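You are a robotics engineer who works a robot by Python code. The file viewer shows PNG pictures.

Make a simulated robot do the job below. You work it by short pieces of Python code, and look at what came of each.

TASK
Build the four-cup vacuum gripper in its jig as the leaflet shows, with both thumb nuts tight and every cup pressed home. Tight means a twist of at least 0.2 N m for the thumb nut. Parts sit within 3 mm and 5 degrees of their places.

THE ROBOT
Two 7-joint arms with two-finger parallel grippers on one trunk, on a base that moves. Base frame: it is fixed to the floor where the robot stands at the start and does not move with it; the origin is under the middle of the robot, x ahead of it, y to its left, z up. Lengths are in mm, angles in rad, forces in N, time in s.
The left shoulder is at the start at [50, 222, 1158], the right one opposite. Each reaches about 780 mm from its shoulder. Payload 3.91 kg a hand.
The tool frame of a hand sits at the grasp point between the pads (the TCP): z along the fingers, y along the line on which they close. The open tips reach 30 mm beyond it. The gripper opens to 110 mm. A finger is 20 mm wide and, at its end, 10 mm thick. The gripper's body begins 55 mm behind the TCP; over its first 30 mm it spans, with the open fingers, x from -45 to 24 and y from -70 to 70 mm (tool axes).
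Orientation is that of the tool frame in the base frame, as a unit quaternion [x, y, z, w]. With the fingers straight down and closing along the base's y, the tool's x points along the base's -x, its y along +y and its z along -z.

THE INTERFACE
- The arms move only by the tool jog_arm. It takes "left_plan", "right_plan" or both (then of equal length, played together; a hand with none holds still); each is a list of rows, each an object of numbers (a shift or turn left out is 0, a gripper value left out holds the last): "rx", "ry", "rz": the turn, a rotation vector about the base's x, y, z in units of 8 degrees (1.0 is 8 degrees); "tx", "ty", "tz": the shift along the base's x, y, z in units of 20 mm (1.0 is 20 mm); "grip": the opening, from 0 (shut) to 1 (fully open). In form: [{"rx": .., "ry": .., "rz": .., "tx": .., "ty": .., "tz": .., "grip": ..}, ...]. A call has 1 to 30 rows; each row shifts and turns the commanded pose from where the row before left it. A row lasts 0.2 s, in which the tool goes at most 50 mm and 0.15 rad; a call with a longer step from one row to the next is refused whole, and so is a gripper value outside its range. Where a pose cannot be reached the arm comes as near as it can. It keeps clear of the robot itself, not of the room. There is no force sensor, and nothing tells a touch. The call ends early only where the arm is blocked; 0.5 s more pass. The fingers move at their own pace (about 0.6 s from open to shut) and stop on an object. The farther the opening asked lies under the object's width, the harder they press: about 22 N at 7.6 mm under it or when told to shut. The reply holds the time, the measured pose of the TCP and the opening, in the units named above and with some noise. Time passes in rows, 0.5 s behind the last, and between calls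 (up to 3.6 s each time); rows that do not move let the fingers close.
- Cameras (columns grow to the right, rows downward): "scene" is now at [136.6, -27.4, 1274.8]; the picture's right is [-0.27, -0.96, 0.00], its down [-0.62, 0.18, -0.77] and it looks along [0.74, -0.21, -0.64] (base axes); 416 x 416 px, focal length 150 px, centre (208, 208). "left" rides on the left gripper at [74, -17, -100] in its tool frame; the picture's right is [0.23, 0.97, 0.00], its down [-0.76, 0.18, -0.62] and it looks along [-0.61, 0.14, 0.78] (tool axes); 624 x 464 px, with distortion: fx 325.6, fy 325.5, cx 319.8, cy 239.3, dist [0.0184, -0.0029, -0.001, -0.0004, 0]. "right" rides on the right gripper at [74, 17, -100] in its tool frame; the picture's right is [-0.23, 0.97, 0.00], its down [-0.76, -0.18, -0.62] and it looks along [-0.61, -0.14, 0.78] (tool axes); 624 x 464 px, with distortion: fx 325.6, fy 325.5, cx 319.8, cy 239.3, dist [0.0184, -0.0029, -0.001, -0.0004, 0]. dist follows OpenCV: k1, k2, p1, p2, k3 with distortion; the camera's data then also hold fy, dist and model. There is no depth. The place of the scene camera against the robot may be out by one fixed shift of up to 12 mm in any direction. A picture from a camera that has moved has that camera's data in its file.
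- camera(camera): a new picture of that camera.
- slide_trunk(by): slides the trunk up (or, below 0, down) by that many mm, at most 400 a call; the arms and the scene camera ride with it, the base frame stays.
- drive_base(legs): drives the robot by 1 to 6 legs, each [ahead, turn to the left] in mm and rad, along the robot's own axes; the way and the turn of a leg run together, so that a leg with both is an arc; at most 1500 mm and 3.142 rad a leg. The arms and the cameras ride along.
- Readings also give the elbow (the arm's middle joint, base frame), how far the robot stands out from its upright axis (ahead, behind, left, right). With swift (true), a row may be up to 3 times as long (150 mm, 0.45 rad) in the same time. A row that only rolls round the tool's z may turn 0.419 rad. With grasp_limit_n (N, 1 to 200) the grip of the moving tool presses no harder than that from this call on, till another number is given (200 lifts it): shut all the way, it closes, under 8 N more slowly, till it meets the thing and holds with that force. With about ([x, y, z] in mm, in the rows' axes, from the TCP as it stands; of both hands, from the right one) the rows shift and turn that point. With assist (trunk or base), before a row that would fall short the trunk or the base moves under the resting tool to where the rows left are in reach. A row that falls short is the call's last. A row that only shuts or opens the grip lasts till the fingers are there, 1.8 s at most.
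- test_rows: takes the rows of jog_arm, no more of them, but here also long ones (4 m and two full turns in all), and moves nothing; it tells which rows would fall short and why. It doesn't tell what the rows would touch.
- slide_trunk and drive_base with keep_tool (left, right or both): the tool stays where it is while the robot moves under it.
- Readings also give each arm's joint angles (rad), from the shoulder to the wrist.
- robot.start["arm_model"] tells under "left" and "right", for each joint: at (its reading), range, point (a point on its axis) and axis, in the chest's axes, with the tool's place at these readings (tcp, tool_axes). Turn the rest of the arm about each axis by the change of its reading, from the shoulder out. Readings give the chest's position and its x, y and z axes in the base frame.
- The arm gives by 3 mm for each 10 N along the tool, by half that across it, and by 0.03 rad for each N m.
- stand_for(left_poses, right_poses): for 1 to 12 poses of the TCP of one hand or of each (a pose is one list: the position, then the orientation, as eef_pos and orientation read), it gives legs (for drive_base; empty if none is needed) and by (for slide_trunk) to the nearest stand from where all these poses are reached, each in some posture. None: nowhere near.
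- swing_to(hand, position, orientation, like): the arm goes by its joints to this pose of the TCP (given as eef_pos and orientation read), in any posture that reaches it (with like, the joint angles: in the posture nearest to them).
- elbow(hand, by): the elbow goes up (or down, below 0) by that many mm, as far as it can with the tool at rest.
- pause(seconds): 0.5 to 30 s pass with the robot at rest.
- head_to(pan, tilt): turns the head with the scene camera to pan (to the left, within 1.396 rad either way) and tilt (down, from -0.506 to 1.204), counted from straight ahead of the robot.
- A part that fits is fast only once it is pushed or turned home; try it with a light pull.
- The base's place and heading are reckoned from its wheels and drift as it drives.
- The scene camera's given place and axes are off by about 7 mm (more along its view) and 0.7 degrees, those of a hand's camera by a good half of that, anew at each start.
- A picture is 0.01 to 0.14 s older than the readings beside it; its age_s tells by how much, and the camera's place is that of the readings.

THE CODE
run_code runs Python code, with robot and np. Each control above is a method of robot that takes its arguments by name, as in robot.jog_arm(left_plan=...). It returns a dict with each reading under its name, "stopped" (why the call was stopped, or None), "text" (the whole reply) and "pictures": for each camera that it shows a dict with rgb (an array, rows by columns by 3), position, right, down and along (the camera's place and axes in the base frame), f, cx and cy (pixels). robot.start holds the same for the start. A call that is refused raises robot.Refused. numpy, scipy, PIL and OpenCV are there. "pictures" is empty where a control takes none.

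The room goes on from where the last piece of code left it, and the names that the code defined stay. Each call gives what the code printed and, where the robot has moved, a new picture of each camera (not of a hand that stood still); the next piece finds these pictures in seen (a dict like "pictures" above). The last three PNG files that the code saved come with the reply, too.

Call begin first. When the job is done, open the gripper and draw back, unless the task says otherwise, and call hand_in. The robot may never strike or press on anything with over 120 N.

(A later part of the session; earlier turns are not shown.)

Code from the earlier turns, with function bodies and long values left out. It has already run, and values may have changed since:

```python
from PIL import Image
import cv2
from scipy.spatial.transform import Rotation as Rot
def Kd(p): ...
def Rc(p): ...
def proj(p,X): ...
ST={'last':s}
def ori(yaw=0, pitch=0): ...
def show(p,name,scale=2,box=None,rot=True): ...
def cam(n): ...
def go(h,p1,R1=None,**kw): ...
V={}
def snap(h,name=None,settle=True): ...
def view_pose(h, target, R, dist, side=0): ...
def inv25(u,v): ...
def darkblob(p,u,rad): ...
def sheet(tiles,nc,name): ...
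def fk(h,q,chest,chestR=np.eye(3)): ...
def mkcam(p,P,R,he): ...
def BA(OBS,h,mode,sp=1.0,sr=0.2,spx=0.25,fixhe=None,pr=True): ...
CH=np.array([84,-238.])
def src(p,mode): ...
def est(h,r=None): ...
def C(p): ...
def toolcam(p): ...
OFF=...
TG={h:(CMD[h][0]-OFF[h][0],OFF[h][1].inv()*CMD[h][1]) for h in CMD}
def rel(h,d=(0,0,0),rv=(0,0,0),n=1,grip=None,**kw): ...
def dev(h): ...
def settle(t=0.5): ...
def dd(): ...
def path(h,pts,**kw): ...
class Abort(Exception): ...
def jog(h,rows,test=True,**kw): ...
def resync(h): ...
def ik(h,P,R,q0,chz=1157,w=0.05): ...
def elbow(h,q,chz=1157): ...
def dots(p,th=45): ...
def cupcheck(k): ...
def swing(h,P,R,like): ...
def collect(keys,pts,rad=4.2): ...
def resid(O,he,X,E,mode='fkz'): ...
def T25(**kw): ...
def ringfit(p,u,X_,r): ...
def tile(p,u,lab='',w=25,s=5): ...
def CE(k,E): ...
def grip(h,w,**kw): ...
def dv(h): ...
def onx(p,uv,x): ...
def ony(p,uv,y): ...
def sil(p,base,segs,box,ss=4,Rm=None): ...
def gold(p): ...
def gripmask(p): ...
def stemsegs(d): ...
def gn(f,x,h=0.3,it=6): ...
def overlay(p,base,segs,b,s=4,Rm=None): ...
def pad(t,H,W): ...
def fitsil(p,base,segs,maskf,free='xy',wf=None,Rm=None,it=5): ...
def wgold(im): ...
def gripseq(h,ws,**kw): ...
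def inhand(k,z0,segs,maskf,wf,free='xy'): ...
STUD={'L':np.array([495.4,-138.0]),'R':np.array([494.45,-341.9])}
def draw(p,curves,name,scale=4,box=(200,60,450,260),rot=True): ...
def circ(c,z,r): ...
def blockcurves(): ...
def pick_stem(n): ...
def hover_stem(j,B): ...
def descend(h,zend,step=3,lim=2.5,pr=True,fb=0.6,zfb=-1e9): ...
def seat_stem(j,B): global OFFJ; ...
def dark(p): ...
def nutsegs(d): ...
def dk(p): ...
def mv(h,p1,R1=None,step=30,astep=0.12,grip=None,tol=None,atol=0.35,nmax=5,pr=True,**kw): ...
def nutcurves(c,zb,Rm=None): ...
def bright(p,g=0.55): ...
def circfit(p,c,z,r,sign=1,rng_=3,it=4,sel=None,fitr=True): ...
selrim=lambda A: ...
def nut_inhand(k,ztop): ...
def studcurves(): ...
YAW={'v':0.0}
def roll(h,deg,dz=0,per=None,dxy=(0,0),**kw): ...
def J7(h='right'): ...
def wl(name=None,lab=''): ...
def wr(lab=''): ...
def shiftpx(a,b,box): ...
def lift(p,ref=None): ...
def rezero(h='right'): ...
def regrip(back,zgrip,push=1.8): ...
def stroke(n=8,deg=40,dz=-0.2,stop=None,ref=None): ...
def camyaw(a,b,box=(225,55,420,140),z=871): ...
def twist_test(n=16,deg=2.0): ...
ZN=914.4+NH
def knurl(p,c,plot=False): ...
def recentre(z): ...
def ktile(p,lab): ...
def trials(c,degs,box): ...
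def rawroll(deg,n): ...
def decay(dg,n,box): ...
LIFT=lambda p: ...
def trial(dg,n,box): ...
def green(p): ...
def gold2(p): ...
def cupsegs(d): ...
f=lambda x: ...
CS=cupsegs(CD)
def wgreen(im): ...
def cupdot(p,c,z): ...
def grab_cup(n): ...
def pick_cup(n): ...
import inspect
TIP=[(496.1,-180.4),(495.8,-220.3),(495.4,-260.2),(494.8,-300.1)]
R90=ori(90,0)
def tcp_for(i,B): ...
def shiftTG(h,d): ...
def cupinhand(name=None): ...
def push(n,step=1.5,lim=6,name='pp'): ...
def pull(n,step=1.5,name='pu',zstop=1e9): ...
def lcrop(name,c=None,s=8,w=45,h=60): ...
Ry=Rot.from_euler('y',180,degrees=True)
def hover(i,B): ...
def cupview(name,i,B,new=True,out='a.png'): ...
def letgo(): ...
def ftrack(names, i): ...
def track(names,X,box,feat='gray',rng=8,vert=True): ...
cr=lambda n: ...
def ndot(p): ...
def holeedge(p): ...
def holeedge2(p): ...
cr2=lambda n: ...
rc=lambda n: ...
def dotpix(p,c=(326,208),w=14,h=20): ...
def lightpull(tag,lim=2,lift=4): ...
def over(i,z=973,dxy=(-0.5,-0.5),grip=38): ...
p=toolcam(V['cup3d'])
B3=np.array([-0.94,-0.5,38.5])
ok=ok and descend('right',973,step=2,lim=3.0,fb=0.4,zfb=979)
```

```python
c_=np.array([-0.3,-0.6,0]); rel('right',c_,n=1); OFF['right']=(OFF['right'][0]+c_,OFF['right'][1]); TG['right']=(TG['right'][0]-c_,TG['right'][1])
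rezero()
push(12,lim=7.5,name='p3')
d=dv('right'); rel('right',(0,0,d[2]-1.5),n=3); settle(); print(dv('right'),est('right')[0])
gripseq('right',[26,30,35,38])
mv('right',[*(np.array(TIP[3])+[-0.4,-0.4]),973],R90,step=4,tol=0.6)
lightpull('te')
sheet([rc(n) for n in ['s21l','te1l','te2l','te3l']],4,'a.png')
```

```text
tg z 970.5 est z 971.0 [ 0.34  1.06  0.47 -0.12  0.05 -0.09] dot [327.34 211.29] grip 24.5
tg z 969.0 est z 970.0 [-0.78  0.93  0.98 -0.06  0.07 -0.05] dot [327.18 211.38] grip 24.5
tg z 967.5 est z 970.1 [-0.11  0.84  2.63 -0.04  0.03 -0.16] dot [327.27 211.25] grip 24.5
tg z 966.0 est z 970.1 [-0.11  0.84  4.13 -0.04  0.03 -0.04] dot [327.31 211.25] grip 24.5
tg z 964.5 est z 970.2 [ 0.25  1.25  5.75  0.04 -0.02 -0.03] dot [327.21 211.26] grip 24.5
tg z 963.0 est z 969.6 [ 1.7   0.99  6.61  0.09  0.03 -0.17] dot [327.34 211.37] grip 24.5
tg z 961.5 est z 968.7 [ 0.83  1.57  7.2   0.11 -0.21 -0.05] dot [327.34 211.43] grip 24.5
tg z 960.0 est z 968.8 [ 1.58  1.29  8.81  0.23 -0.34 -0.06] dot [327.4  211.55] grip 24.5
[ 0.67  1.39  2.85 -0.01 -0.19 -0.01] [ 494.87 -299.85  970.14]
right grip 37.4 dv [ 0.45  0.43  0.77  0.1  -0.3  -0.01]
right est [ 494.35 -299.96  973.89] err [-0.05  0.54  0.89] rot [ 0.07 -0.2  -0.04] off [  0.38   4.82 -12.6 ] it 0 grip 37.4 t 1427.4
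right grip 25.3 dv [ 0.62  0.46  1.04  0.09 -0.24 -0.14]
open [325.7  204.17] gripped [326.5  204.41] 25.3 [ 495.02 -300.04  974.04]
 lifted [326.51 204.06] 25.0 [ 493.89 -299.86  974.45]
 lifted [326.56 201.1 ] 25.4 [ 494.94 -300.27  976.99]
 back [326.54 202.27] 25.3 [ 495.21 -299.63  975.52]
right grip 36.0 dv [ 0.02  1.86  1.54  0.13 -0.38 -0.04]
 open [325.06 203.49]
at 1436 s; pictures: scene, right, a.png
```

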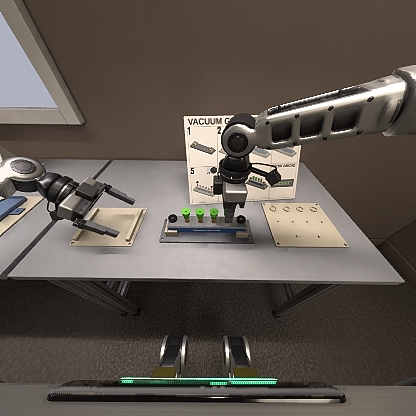

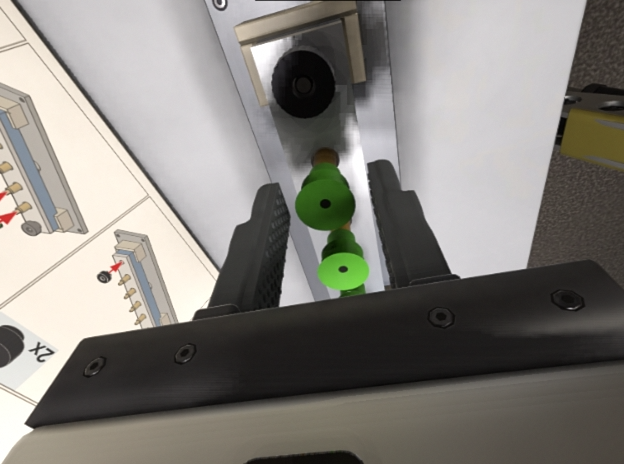

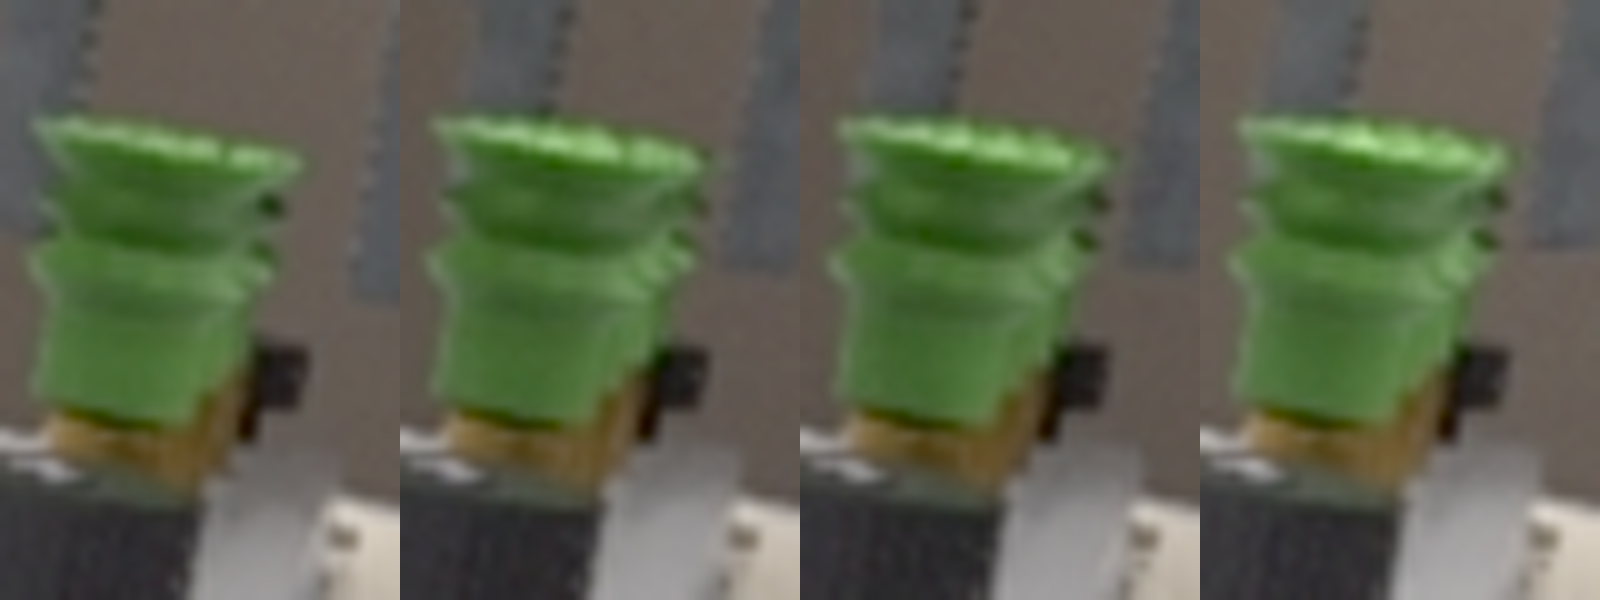

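```python
for i in range(2): rel('right',(0,0,8),n=2); settle(); print(dv('right'),est('right')[0])
mv('right',[*TG['right'][0][:2],1030],R90,step=10,grip=42)
mv('right',[480,-270,1040],ori(45,0),grip=110)
mv('right',[460,-240,1030],ori(0,15))
for P,pit in (([450,-240,1000],28),([445,-240,985],32)):
    try:
        mv('right',P,ori(0,pit),step=10); snap('right','fin%d'%pit)
    except Abort as e: print(e)
last=[k for k in ('fin32','fin28') if k in V][0]
show(V[last],'a.png',2.5,(0,0,624,330))
```

```text
[-0.37  0.72  0.17  0.15 -0.29 -0.05] [ 494.03 -299.78  981.17]
[-0.18  0.14  0.24  0.05 -0.27 -0.15] [ 494.22 -300.36  989.24]
right est [ 495.1  -300.51 1030.36] err [ 0.7  -0.01  0.36] rot [ 0.06 -0.4  -0.04] off [  0.38   4.82 -12.6 ] it 0 grip 41.7 t 1440.0
right est [ 479.79 -269.28 1039.42] err [-0.21  0.72 -0.58] rot [ 0.03 -0.39  0.08] off [  0.38   4.82 -12.6 ] it 0 grip 110.0 t 1442.3
right est [ 459.2  -238.79 1029.72] err [-0.8   1.21 -0.28] rot [ 0.08 -0.66  0.02] off [  0.38   4.82 -12.6 ] it 0 grip 110.0 t 1444.7
right est [ 449.42 -240.25  999.5 ] err [-0.58 -0.25 -0.5 ] rot [ 0.03 -0.5  -0.03] off [  0.38   4.82 -12.6 ] it 0 grip 110.0 t 1446.4
right est [ 444.57 -239.15  986.64] err [-0.43  0.85  1.64] rot [ 0.08 -0.59 -0.11] off [  0.38   4.82 -12.6 ] it 0 grip 110.0 t 1448.1
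at 1449 s; pictures: scene, right, a.png
```

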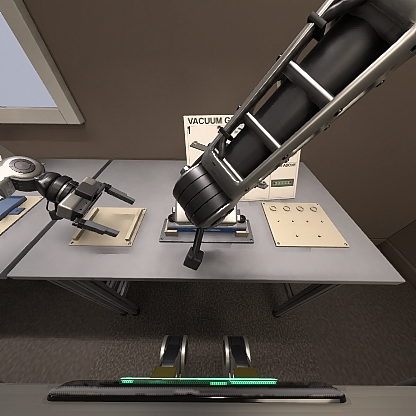

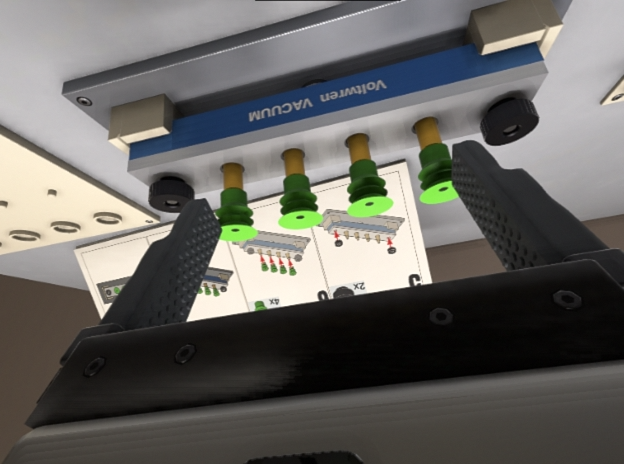

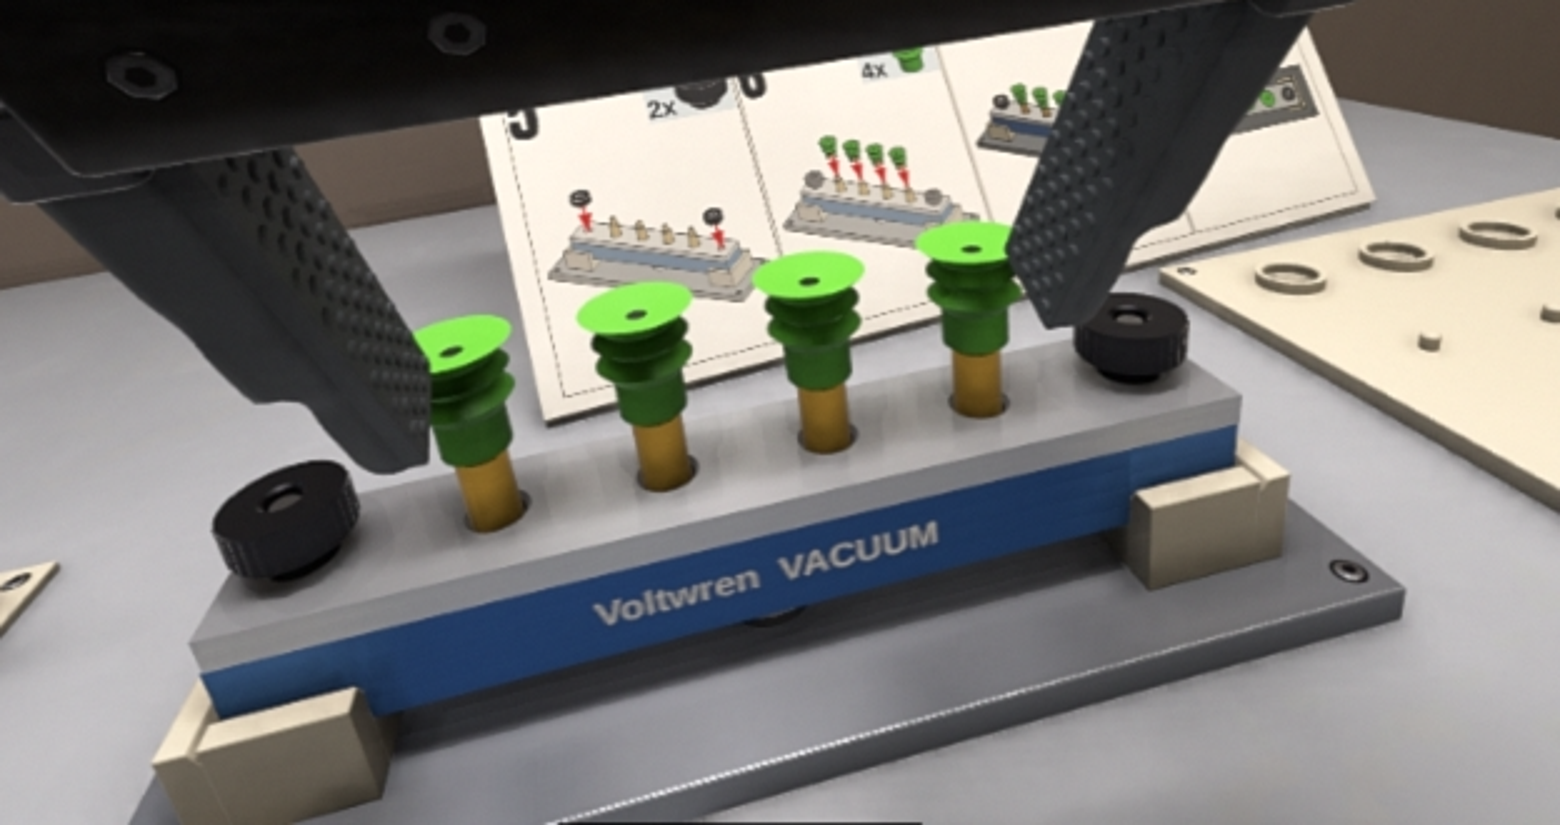

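```python
for nm in ('fin28','fin32'):
    p=C(V[nm]); print(nm)
    for i in range(4):
        u=np.ravel(proj(p,np.array([*TIP[i],955.]))).astype(int)
        from scipy import ndimage as ndi
        g=p['rgb'][u[1]-5:u[1]+6,u[0]-9:u[0]+10].astype(float)[...,1]; w=np.clip(np.percentile(g,70)*0.6-g,0,None); Y,X=np.mgrid[:11,:19]
        d=np.array([(w*X).sum()/w.sum()+u[0]-9,(w*Y).sum()/w.sum()+u[1]-5])
        print(i,'dot on plane x=tip',onx(p,d,TIP[i][0]))
p=C(V['fin32'])
cur=[]
for i in range(4): cur+=[(circ(TIP[i],931.6,7.75),(255,255,0)),(circ(TIP[i],957.8,13),(255,0,0))]
for c in ((496.1,-137.65),(494.85,-341.7)): cur+=[(circ(c,930,12),(0,255,255))]
ys=np.linspace(-122,-357,60)
for z in (914.4,906.4): cur+=[(np.c_[495.5+(ys+240)*0.006-18,ys,0*ys+z],(255,0,255))]
draw(p,cur,'a.png',3.6,(110,20,570,260));
```

```text
fin28
0 dot on plane x=tip [ 496.1  -180.12  954.89]
1 dot on plane x=tip [ 495.8  -220.65  955.21]
2 dot on plane x=tip [ 495.4  -260.9   955.17]
3 dot on plane x=tip [ 494.8  -301.01  955.73]
fin32
0 dot on plane x=tip [ 496.1  -181.84  953.52]
1 dot on plane x=tip [ 495.8  -222.39  952.6 ]
2 dot on plane x=tip [ 495.4  -260.95  952.52]
3 dot on plane x=tip [ 494.8  -300.42  952.46]
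at 1449 s; pictures: a.png
```

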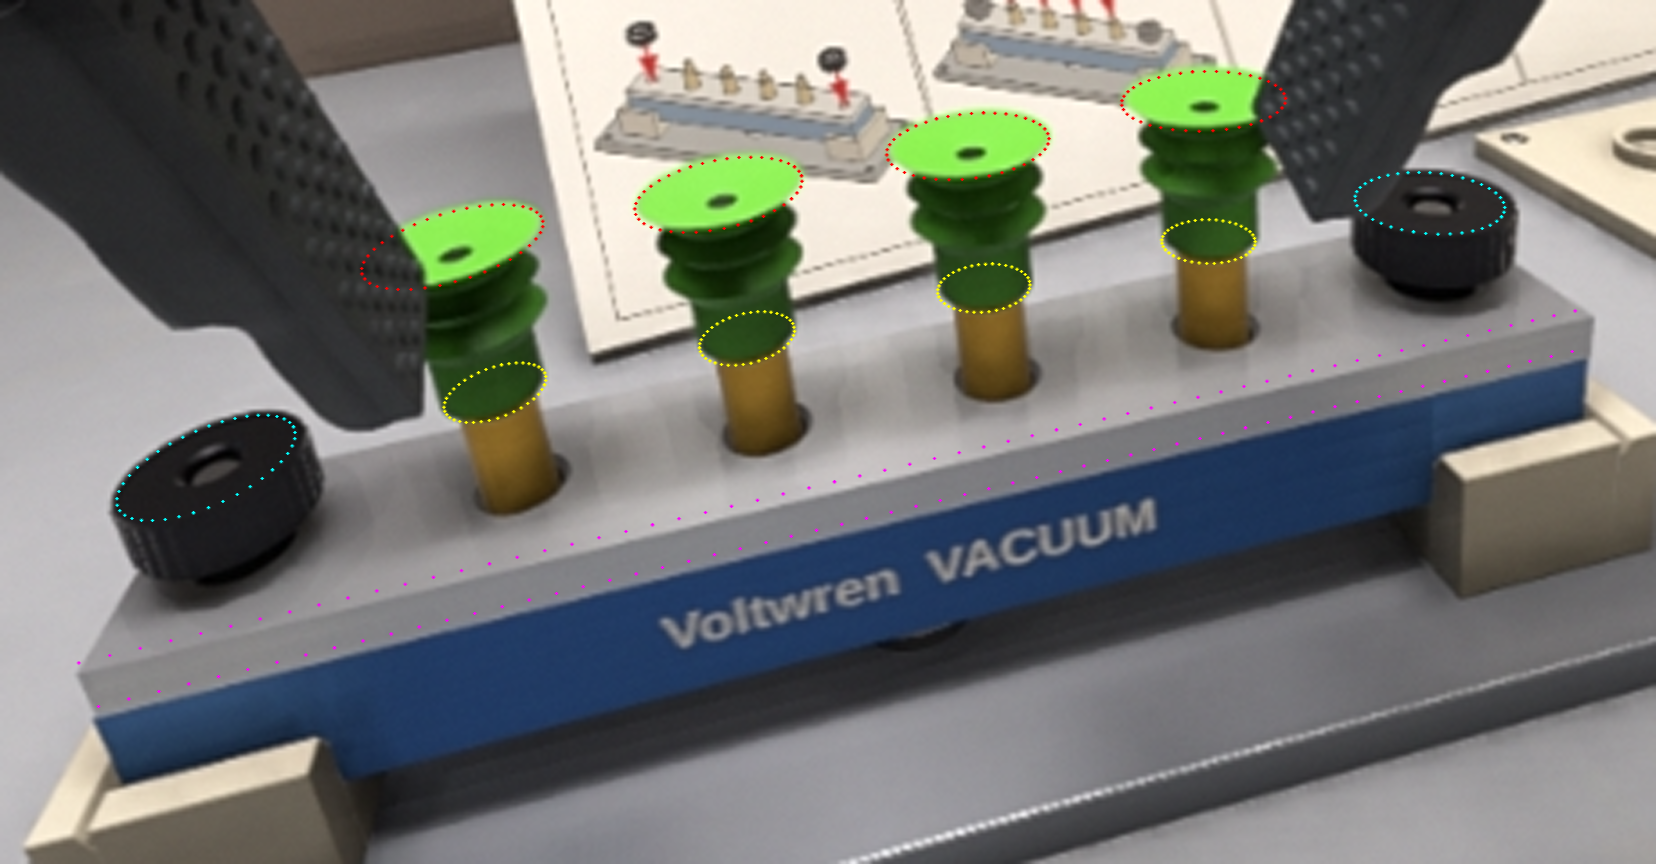

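```python
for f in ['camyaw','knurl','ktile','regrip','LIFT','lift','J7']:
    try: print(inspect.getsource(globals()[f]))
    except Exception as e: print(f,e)
for k in ['n0','n1','n2','n3','n4','u1','u2','u3','u4','w0','u5_90','v1','v2','v3','v5_0','x0','x1','x2','x3']:
    p=V[k]; P,R=fk(p['hand'],p['q'],[CH[0],CH[1],p['chest'][2]]); xa=R.apply([-1,0,0]); print(k,p['hand'],P,'yaw %.0f'%np.degrees(np.arctan2(xa[1],xa[0])),p['grip'])
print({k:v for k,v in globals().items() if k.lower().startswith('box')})
```

```text
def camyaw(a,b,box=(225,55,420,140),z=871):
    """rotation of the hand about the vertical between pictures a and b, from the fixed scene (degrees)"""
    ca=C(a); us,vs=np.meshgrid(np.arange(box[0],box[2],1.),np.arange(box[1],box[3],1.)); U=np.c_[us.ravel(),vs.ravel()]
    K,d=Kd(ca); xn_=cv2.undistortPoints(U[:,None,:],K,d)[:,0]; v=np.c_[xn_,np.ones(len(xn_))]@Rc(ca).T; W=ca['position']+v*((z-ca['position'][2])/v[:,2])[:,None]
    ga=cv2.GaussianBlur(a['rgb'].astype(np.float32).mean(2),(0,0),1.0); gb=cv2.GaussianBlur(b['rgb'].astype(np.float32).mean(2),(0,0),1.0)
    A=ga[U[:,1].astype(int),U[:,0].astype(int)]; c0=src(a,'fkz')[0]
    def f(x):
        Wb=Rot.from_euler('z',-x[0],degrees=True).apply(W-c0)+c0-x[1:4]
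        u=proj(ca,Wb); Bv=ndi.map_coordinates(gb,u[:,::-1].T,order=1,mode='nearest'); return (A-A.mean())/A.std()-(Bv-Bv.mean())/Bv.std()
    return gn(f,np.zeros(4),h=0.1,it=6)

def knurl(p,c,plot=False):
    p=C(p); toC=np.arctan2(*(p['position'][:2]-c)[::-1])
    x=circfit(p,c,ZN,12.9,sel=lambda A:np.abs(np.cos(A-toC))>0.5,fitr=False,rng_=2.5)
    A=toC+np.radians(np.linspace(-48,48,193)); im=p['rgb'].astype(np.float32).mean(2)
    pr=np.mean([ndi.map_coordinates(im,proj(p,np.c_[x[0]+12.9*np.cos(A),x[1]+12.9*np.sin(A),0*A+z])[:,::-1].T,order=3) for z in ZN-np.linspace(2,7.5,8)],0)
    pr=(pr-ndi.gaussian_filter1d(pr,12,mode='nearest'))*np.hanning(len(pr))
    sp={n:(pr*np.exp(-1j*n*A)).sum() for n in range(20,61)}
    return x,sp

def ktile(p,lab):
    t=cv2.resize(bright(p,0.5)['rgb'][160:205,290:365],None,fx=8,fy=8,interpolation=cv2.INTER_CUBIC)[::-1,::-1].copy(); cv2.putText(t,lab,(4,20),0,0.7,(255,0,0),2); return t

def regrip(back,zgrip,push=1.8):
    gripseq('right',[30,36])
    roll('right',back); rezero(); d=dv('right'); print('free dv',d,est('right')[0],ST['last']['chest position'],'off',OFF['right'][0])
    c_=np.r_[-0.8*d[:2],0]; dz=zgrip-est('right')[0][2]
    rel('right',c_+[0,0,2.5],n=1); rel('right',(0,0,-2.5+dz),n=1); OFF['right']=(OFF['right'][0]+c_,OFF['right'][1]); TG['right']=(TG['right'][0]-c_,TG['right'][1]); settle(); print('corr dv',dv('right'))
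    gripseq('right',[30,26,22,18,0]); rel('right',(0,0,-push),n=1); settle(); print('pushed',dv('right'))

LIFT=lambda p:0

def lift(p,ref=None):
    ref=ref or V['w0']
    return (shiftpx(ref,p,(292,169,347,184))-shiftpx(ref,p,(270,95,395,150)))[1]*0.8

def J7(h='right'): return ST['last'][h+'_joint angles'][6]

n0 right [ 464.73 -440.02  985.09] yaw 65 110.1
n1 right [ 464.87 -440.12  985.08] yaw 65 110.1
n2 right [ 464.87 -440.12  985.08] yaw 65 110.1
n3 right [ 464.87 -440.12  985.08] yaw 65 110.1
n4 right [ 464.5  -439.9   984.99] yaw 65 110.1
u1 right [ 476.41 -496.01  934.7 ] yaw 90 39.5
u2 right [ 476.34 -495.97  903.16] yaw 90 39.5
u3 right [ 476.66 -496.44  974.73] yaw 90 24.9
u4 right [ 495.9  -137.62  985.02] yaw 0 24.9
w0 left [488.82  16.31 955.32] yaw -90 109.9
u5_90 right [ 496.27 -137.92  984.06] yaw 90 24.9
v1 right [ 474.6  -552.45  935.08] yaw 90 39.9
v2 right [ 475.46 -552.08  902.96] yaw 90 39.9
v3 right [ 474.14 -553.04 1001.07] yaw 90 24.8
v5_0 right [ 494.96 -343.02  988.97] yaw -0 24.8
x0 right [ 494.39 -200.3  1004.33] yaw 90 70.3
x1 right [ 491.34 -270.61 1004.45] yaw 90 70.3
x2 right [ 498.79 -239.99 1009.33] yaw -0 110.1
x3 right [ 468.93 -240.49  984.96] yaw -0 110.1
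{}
at 1449 s; pictures: none, as the robot has not moved
```

```python
mv('right',[450,-240,1035],ori(0,15),step=12)
mv('right',[480,-200,1040],ori(50,0),grip=38)
c=STUD['L']
mv('right',[*c,1020],ori(100,0),pr=False)
mv('right',[*c,975],ori(100,0),step=10,tol=0.6,atol=0.3)
p=C(snap('right','nl0',settle=False)); x=circfit(p,c,ZN,12.9,fitr=False,rng_=2.5); print('nut',x,ZN)
ok=descend('right',948,step=4.5,lim=3.5)
YAW['v']=100.
p=C(snap('right','nl1',settle=False)); x,sp=knurl(p,c); print('nut',x,'tcp',est('right')[0])
snap('left','nl1l',settle=False); show(V['nl1'],'a.png',2.5,(0,0,624,330)); sheet([lcrop('nl1l')],1,'b.png')
```

```text
right est [ 448.57 -238.47 1034.96] err [-1.43  1.53 -0.04] rot [ 0.12 -0.79 -0.02] off [  0.38   4.82 -12.6 ] it 0 grip 110.0 t 1450.4
right est [ 480.43 -199.59 1040.23] err [0.43 0.41 0.23] rot [ 0.17 -0.2  -0.05] off [  0.38   4.82 -12.6 ] it 0 grip 38.0 t 1453.1
right est [ 496.1  -137.21  974.9 ] err [-0.    0.44 -0.1 ] rot [-0.07  0.06  0.01] off [  0.38   4.82 -12.6 ] it 0 grip 38.0 t 1457.4
nut [ 495.83 -138.86   12.9 ] 929.9
z 970.5 [-0.3   0.11 -0.25 -0.01 -0.02  0.15]
z 966.0 [ 0.63 -0.21  0.57 -0.03 -0.03  0.05]
z 961.5 [ 0.74 -0.64  1.63 -0.05  0.02 -0.01]
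z 957.0 [-0.84  1.23  1.07  0.02  0.02  0.08]
z 952.5 [-0.12 -0.09  1.11 -0.03  0.06  0.13]
z 948.0 [ 0.16  0.89  0.82 -0.03  0.04  0.03]
nut [ 495.48 -137.61   12.9 ] tcp [ 496.26 -136.76  948.82]
at 1464 s; pictures: scene, right, a.png, b.png
```

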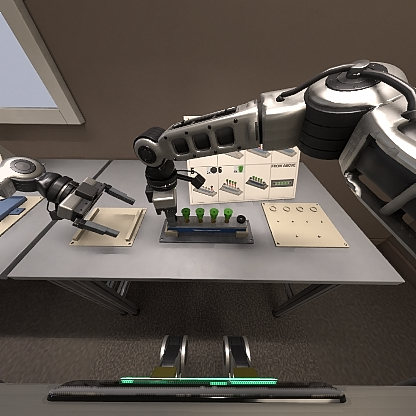

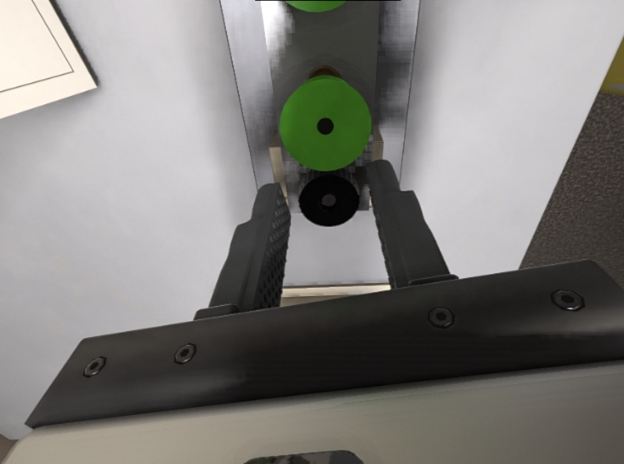

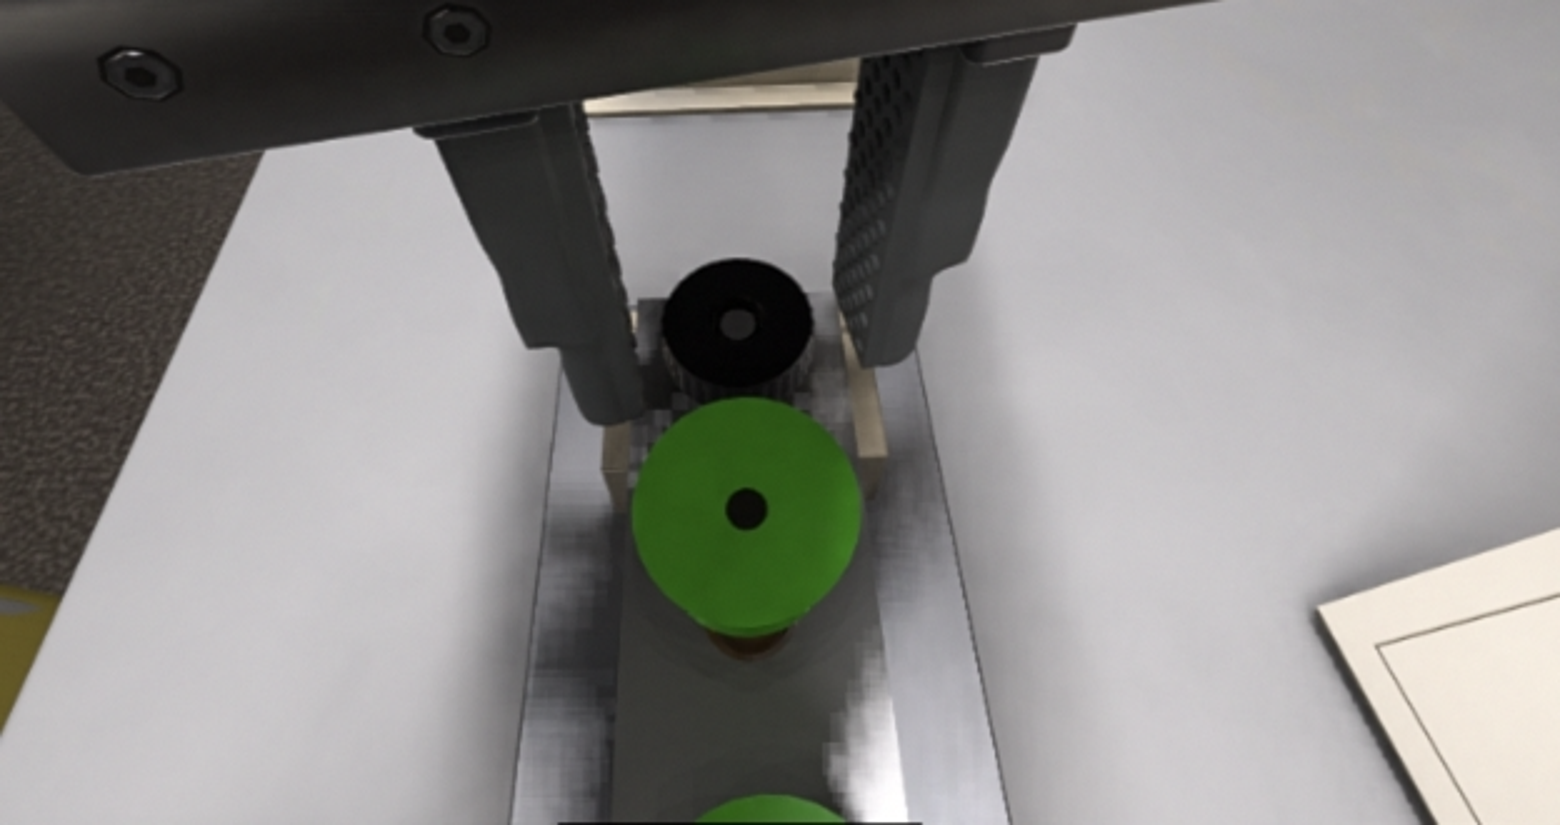

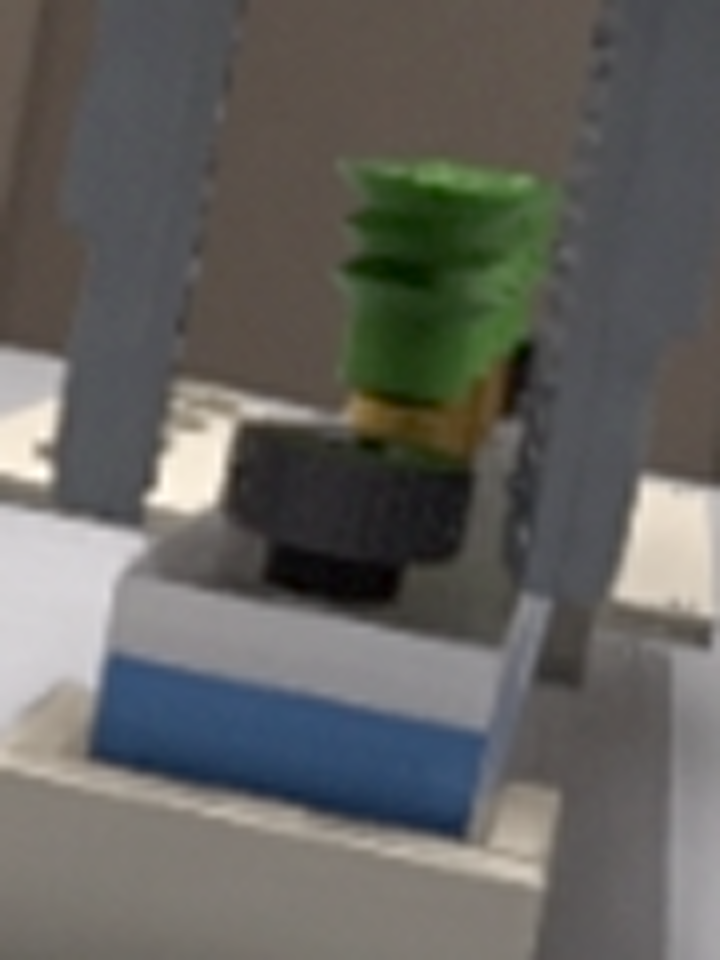

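```python
def camyaw2(a,b,z=866):
    ca=C(a); us,vs=np.meshgrid(np.arange(8,590,1.5),np.arange(6,150,1.5)); U=np.c_[us.ravel(),vs.ravel()]
    K,d=Kd(ca); xn_=cv2.undistortPoints(U[:,None,:],K,d)[:,0]; v=np.c_[xn_,np.ones(len(xn_))]@Rc(ca).T; W=ca['position']+v*((z-ca['position'][2])/v[:,2])[:,None]
    keep=(np.abs(W[:,0]-496)>32)&(W[:,0]>372)&(W[:,0]<660); U=U[keep]; W=W[keep]
    hp=lambda p:(lambda g:cv2.GaussianBlur(g,(0,0),1.0)-cv2.GaussianBlur(g,(0,0),5.0))(p['rgb'].astype(np.float32).mean(2))
    ga,gb=hp(a),hp(b); A=ndi.map_coordinates(ga,U[:,::-1].T,order=1); c0=src(a,'fkz')[0]
    def f(x):
        Wb=Rot.from_euler('z',-x[0],degrees=True).apply(W-c0)+c0-x[1:4]
        Bv=ndi.map_coordinates(gb,proj(ca,Wb)[:,::-1].T,order=1,mode='nearest'); return A/A.std()-Bv/Bv.std()
    return gn(f,np.zeros(4),h=0.1,it=8)
shiftTG('right',[-0.5,0,0]); recentre(948.0)
ref=snap('right','nl2'); x,sp0=knurl(ref,c); nt=max(sp0,key=lambda k:abs(sp0[k])); print('nut',x,'teeth',nt,abs(sp0[nt]))
def trial2(dg,n):
    gripseq('right',[30,26,22,18,0]); rawroll(-dg,n); j0=J7(); a0=snap('right',None,settle=False); settle(1.0); j=J7(); a=snap('right',None,settle=False); w=ST['last']['right_grip_width']
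    gripseq('right',[30,36]); b=snap('right',None); s0=camyaw2(a0,b); s1=camyaw2(a,b)
    print('  twist',dg,'width',w,'spring',s0,s1,'~%.2f / %.2f Nm'%(-np.radians(s0[0])/0.03,-np.radians(s1[0])/0.03),'dJ7 %.3f %.3f'%(J7()-j0,J7()-j))
    roll('right',dg); p=snap('right',None,settle=False); x,sp=knurl(p,c); print('  nut turned %.2f deg'%(-np.degrees(np.angle(sp[nt]/sp0[nt]))/nt),x,dv('right'))
    return p
p1=trial2(5,3); p2=trial2(10,3)
snap('left','nl3l',settle=False)
sheet([ktile(ref,'ref'),ktile(p1,'5'),ktile(p2,'10')],3,'a.png'); print('block left end',track(['nl1l','nl3l'],[496,-122,908],(44,18),rng=4))
```

```text
centred [-0.55  0.42  0.24  0.01 -0.04  0.22] [ 495.05 -137.23  948.24]
nut [ 495.36 -137.39   12.9 ] teeth 24 55.49424394677863
right grip 24.8 dv [-0.44 -0.83  0.16 -0.01 -0.02  0.11]
right grip 35.6 dv [ 0.36 -0.08  0.59 -0.05 -0.1  -0.15]
  twist 5 width 24.9 spring [-0.68 -0.06  0.01 -0.12] [-0.27  0.02 -0.1  -0.21] ~0.40 / 0.16 Nm dJ7 0.008 0.005
  nut turned -0.48 deg [ 496.52 -138.24   12.9 ] [ 1.11 -0.83 -0.81 -0.06 -0.14 -0.18]
right grip 25.0 dv [ 0.97 -0.75 -0.44 -0.04 -0.09 -0.21]
right grip 35.6 dv [ 0.59  0.59 -0.37 -0.14 -0.1  -0.18]
  twist 10 width 24.8 spring [-0.81 -0.52  0.21  0.06] [-0.38 -0.18  0.11  0.15] ~0.47 / 0.22 Nm dJ7 0.010 0.007
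  nut turned -1.39 deg [ 496.29 -137.38   12.9 ] [ 0.44  0.51 -0.21 -0.08 -0.1  -0.13]
block left end [0. 0.]
at 1480 s; pictures: scene, a.png
```

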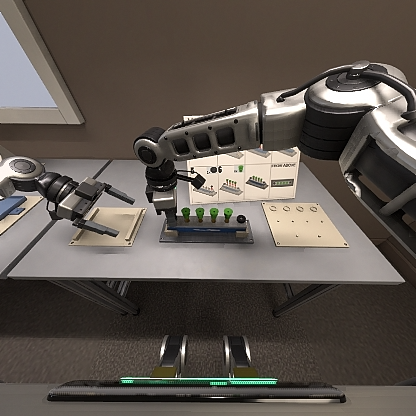

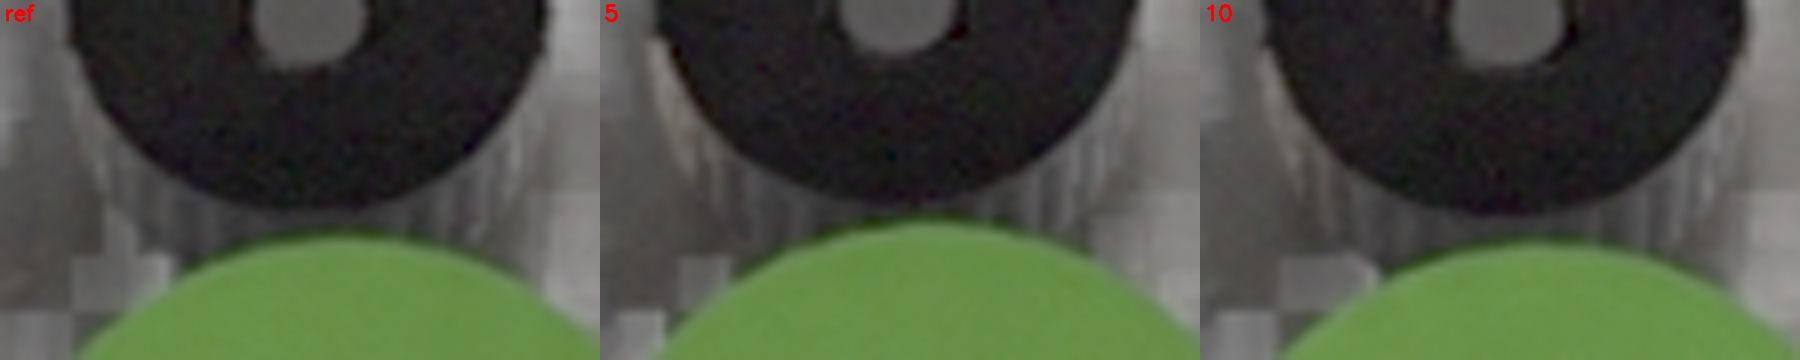

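```python
for dg in (10,):
    rawroll(-dg,3); j0=J7(); a0=snap('right',None,settle=False); settle(1.0); j=J7(); a=snap('right',None,settle=False); b=snap('right',None)
    print('free run',camyaw2(a0,b),camyaw2(a,b),'dJ7 %.3f %.3f'%(J7()-j0,J7()-j)); roll('right',dg)
p3=trial2(20,8); p4=trial2(10,3)
snap('left','nl4l',settle=False)
sheet([ktile(ref,'ref'),ktile(p3,'20'),ktile(p4,'10')],3,'a.png'); print('block left end',track(['nl1l','nl4l'],[496,-122,908],(44,18),rng=4))
```

```text
free run [ 0.03  0.51  0.01 -0.13] [-0.01 -0.01 -0.    0.11] dJ7 -0.002 0.000
right grip 24.7 dv [ 0.26  0.24 -0.06 -0.12 -0.21 -0.01]
right grip 36.1 dv [ 1.73 -0.67  0.37 -0.11 -0.07 -0.29]
  twist 20 width 25.1 spring [-0.98  0.39  0.04 -0.11] [-0.49  0.4  -0.12  0.11] ~0.57 / 0.29 Nm dJ7 0.011 0.009
  nut turned -2.18 deg [ 496.92 -137.9    12.9 ] [ 1.2   0.1  -0.67 -0.1  -0.15 -0.17]
right grip 25.0 dv [ 0.53  0.11 -0.84 -0.12 -0.11 -0.07]
right grip 35.5 dv [ 1.65 -0.29 -0.3  -0.1  -0.17 -0.04]
  twist 10 width 24.7 spring [-0.38 -0.02 -0.06  0.03] [ 0.04  0.03 -0.01  0.  ] ~0.22 / -0.03 Nm dJ7 0.004 0.000
  nut turned -2.48 deg [ 496.91 -139.03   12.9 ] [ 0.26 -0.36 -0.84 -0.07 -0.12 -0.15]
block left end [0.   0.08]
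at 1498 s; pictures: scene, a.png
```

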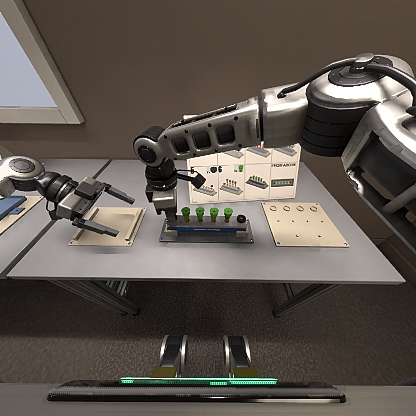

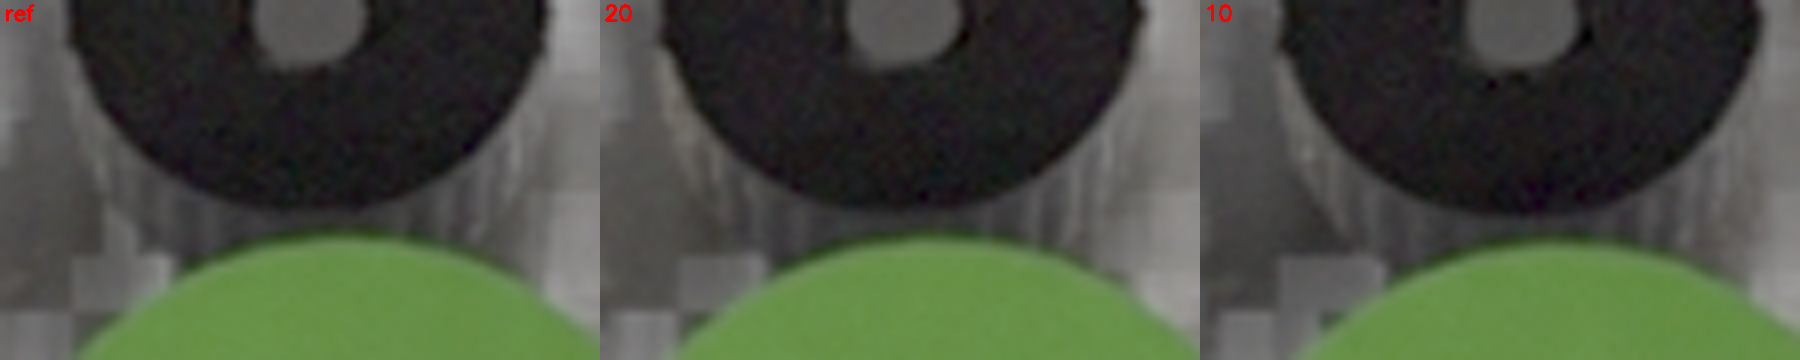

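```python
shiftTG('right',[0.4,0,0]); recentre(948.0)
p5=trial2(12,6)
for i in range(4): rel('right',(0,0,10),n=2); settle(); print(dv('right'),est('right')[0])
mv('right',[*TG['right'][0][:2],1030],ori(100,0),step=10)
snap('left','nl5l',settle=False); print('block left end',track(['nl1l','nl5l'],[496,-122,908],(44,18),rng=4))
sheet([lcrop('c0hl'),lcrop('nl5l')],2,'a.png')
```

```text
centred [ 0.09  0.43  0.28 -0.06 -0.04 -0.13] [ 496.09 -137.22  948.28]
right grip 24.8 dv [ 0.09  0.43  0.28 -0.06 -0.04 -0.13]
right grip 35.8 dv [ 0.42 -0.08  0.3  -0.04 -0.19  0.05]
  twist 12 width 24.7 spring [-0.56 -0.34 -0.09 -0.52] [-0.08 -0.36 -0.47 -0.44] ~0.33 / 0.04 Nm dJ7 0.007 0.002
  nut turned -2.41 deg [ 496.88 -138.37   12.9 ] [ 0.5   0.22  0.29  0.05 -0.21 -0.03]
[ 0.65  0.72  0.81  0.11 -0.36  0.01] [ 496.65 -136.93  958.81]
[ 0.88  0.16  0.31  0.06 -0.3  -0.1 ] [ 496.88 -137.49  968.31]
[ 0.39  0.24  0.57  0.03 -0.25 -0.02] [ 496.39 -137.41  978.57]
[ 0.46  0.3   0.15  0.03 -0.29 -0.06] [ 496.46 -137.35  988.15]
right est [ 496.33 -137.07 1031.24] err [0.33 0.58 1.24] rot [ 0.08 -0.31 -0.07] off [ -0.     3.88 -12.57] it 0 grip 35.8 t 1514.4
block left end [0.   0.33]
at 1514 s; pictures: scene, right, a.png
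```

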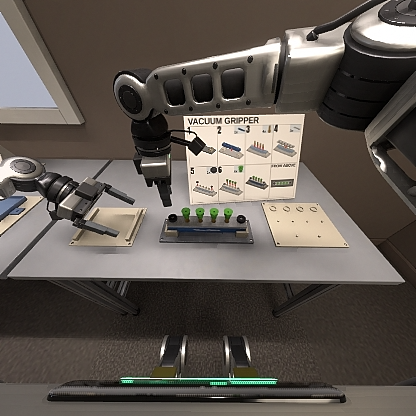

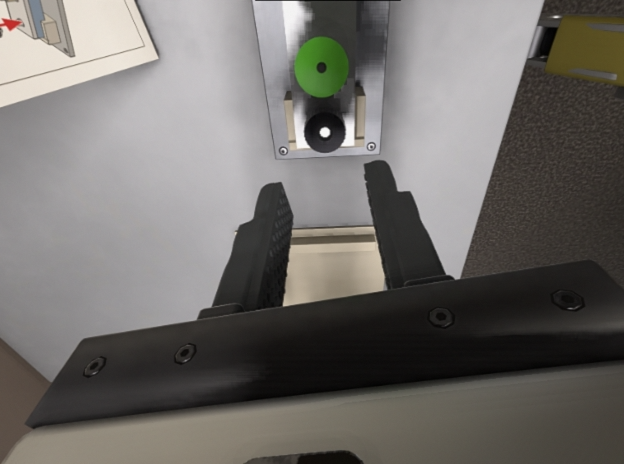

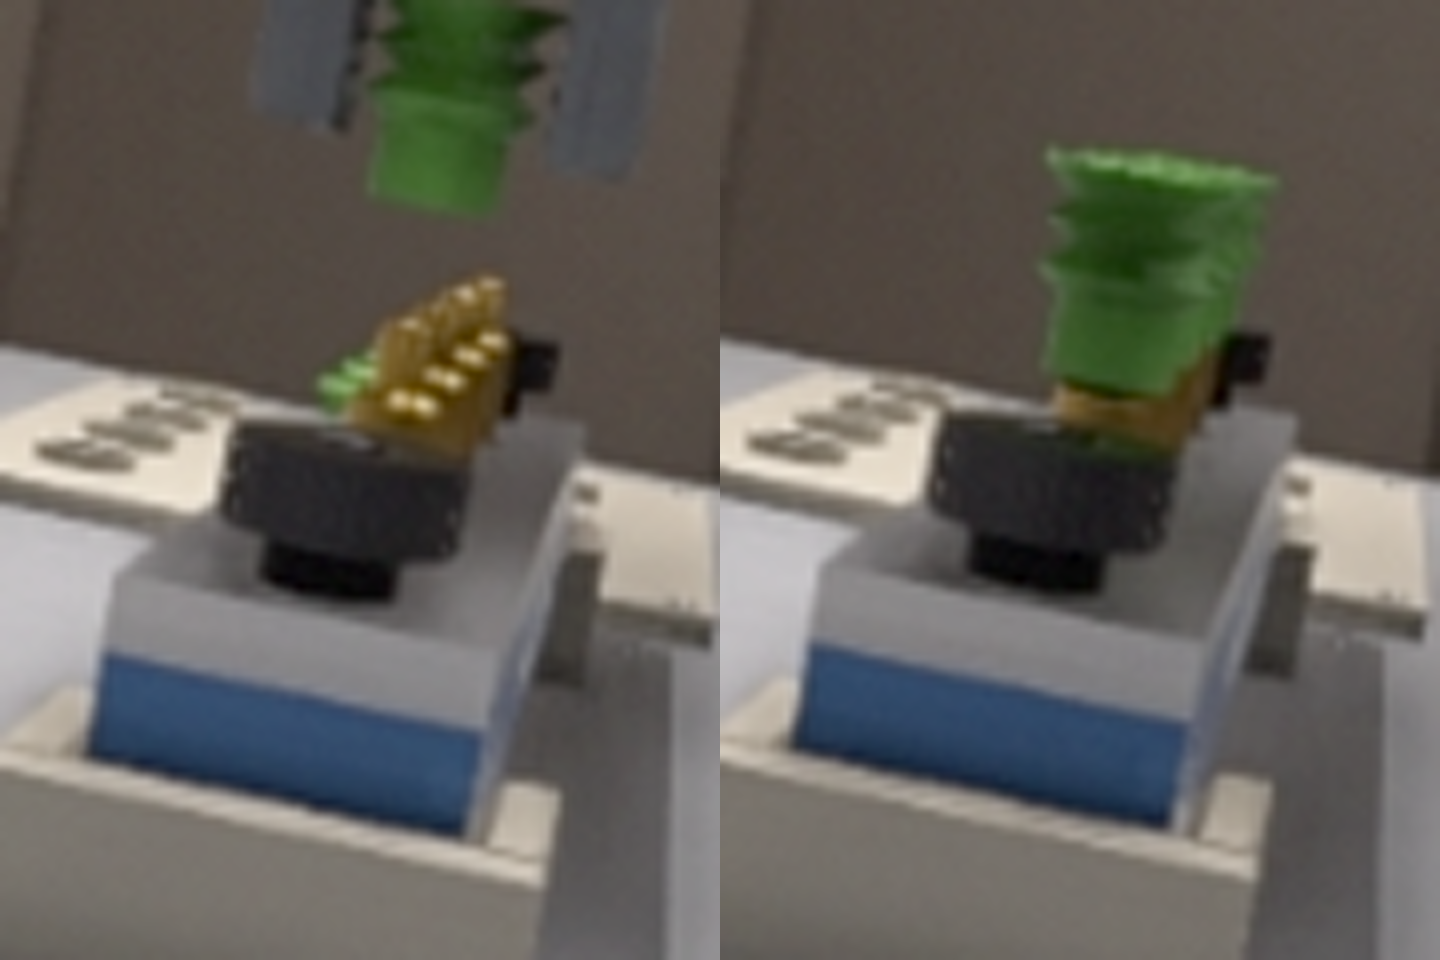

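```python
mv('left',[480,80,1020],ori(-90,40))
mv('left',[450,140,1070],ori(-90,30),grip=110)
mv('right',[480,-220,1060],ori(50,0),grip=110)
mv('right',[450,-240,1050],ori(0,15))
snap('right','final'); show(V['final'],'a.png',2.5,(0,0,624,330))
mv('right',[420,-440,1090],ori(0,10))
settle(2.0)
s=cam('scene'); Image.fromarray(s['rgb']).crop((40,90,380,300)).resize((1360,840),Image.BICUBIC).save('b.png')
s0=robot.start['pictures']['scene']; Image.fromarray(s0['rgb']).resize((1040,1040),Image.BICUBIC).save('c.png')
print(ST['last']['left_grip_width'],ST['last']['right_grip_width'])
```

```text
left est [ 478.18   81.   1020.33] err [-1.82  1.    0.33] rot [-0.32 -0.37  0.15] off [-3.29  1.63 -0.38] it 0 grip 109.9 t 1516.3
left est [ 446.8   141.07 1070.86] err [-3.2   1.07  0.86] rot [-0.46  0.13  0.1 ] off [-3.29  1.63 -0.38] it 0 grip 109.9 t 1517.8
right est [ 479.77 -220.13 1060.32] err [-0.23 -0.13  0.32] rot [ 0.31 -0.43 -0.02] off [ -0.     3.88 -12.57] it 0 grip 109.9 t 1520.3
right est [ 449.49 -240.29 1050.65] err [-0.51 -0.29  0.65] rot [-0.12 -0.9  -0.01] off [ -0.     3.88 -12.57] it 0 grip 109.9 t 1522.7
right est [ 417.38 -440.64 1089.42] err [-2.62 -0.64 -0.58] rot [-0.05 -0.97  0.12] off [ -0.     3.88 -12.57] it 0 grip 109.9 t 1525.6
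109.9 109.9
at 1528 s; pictures: scene, right, left, a.png, b.png, c.png
```

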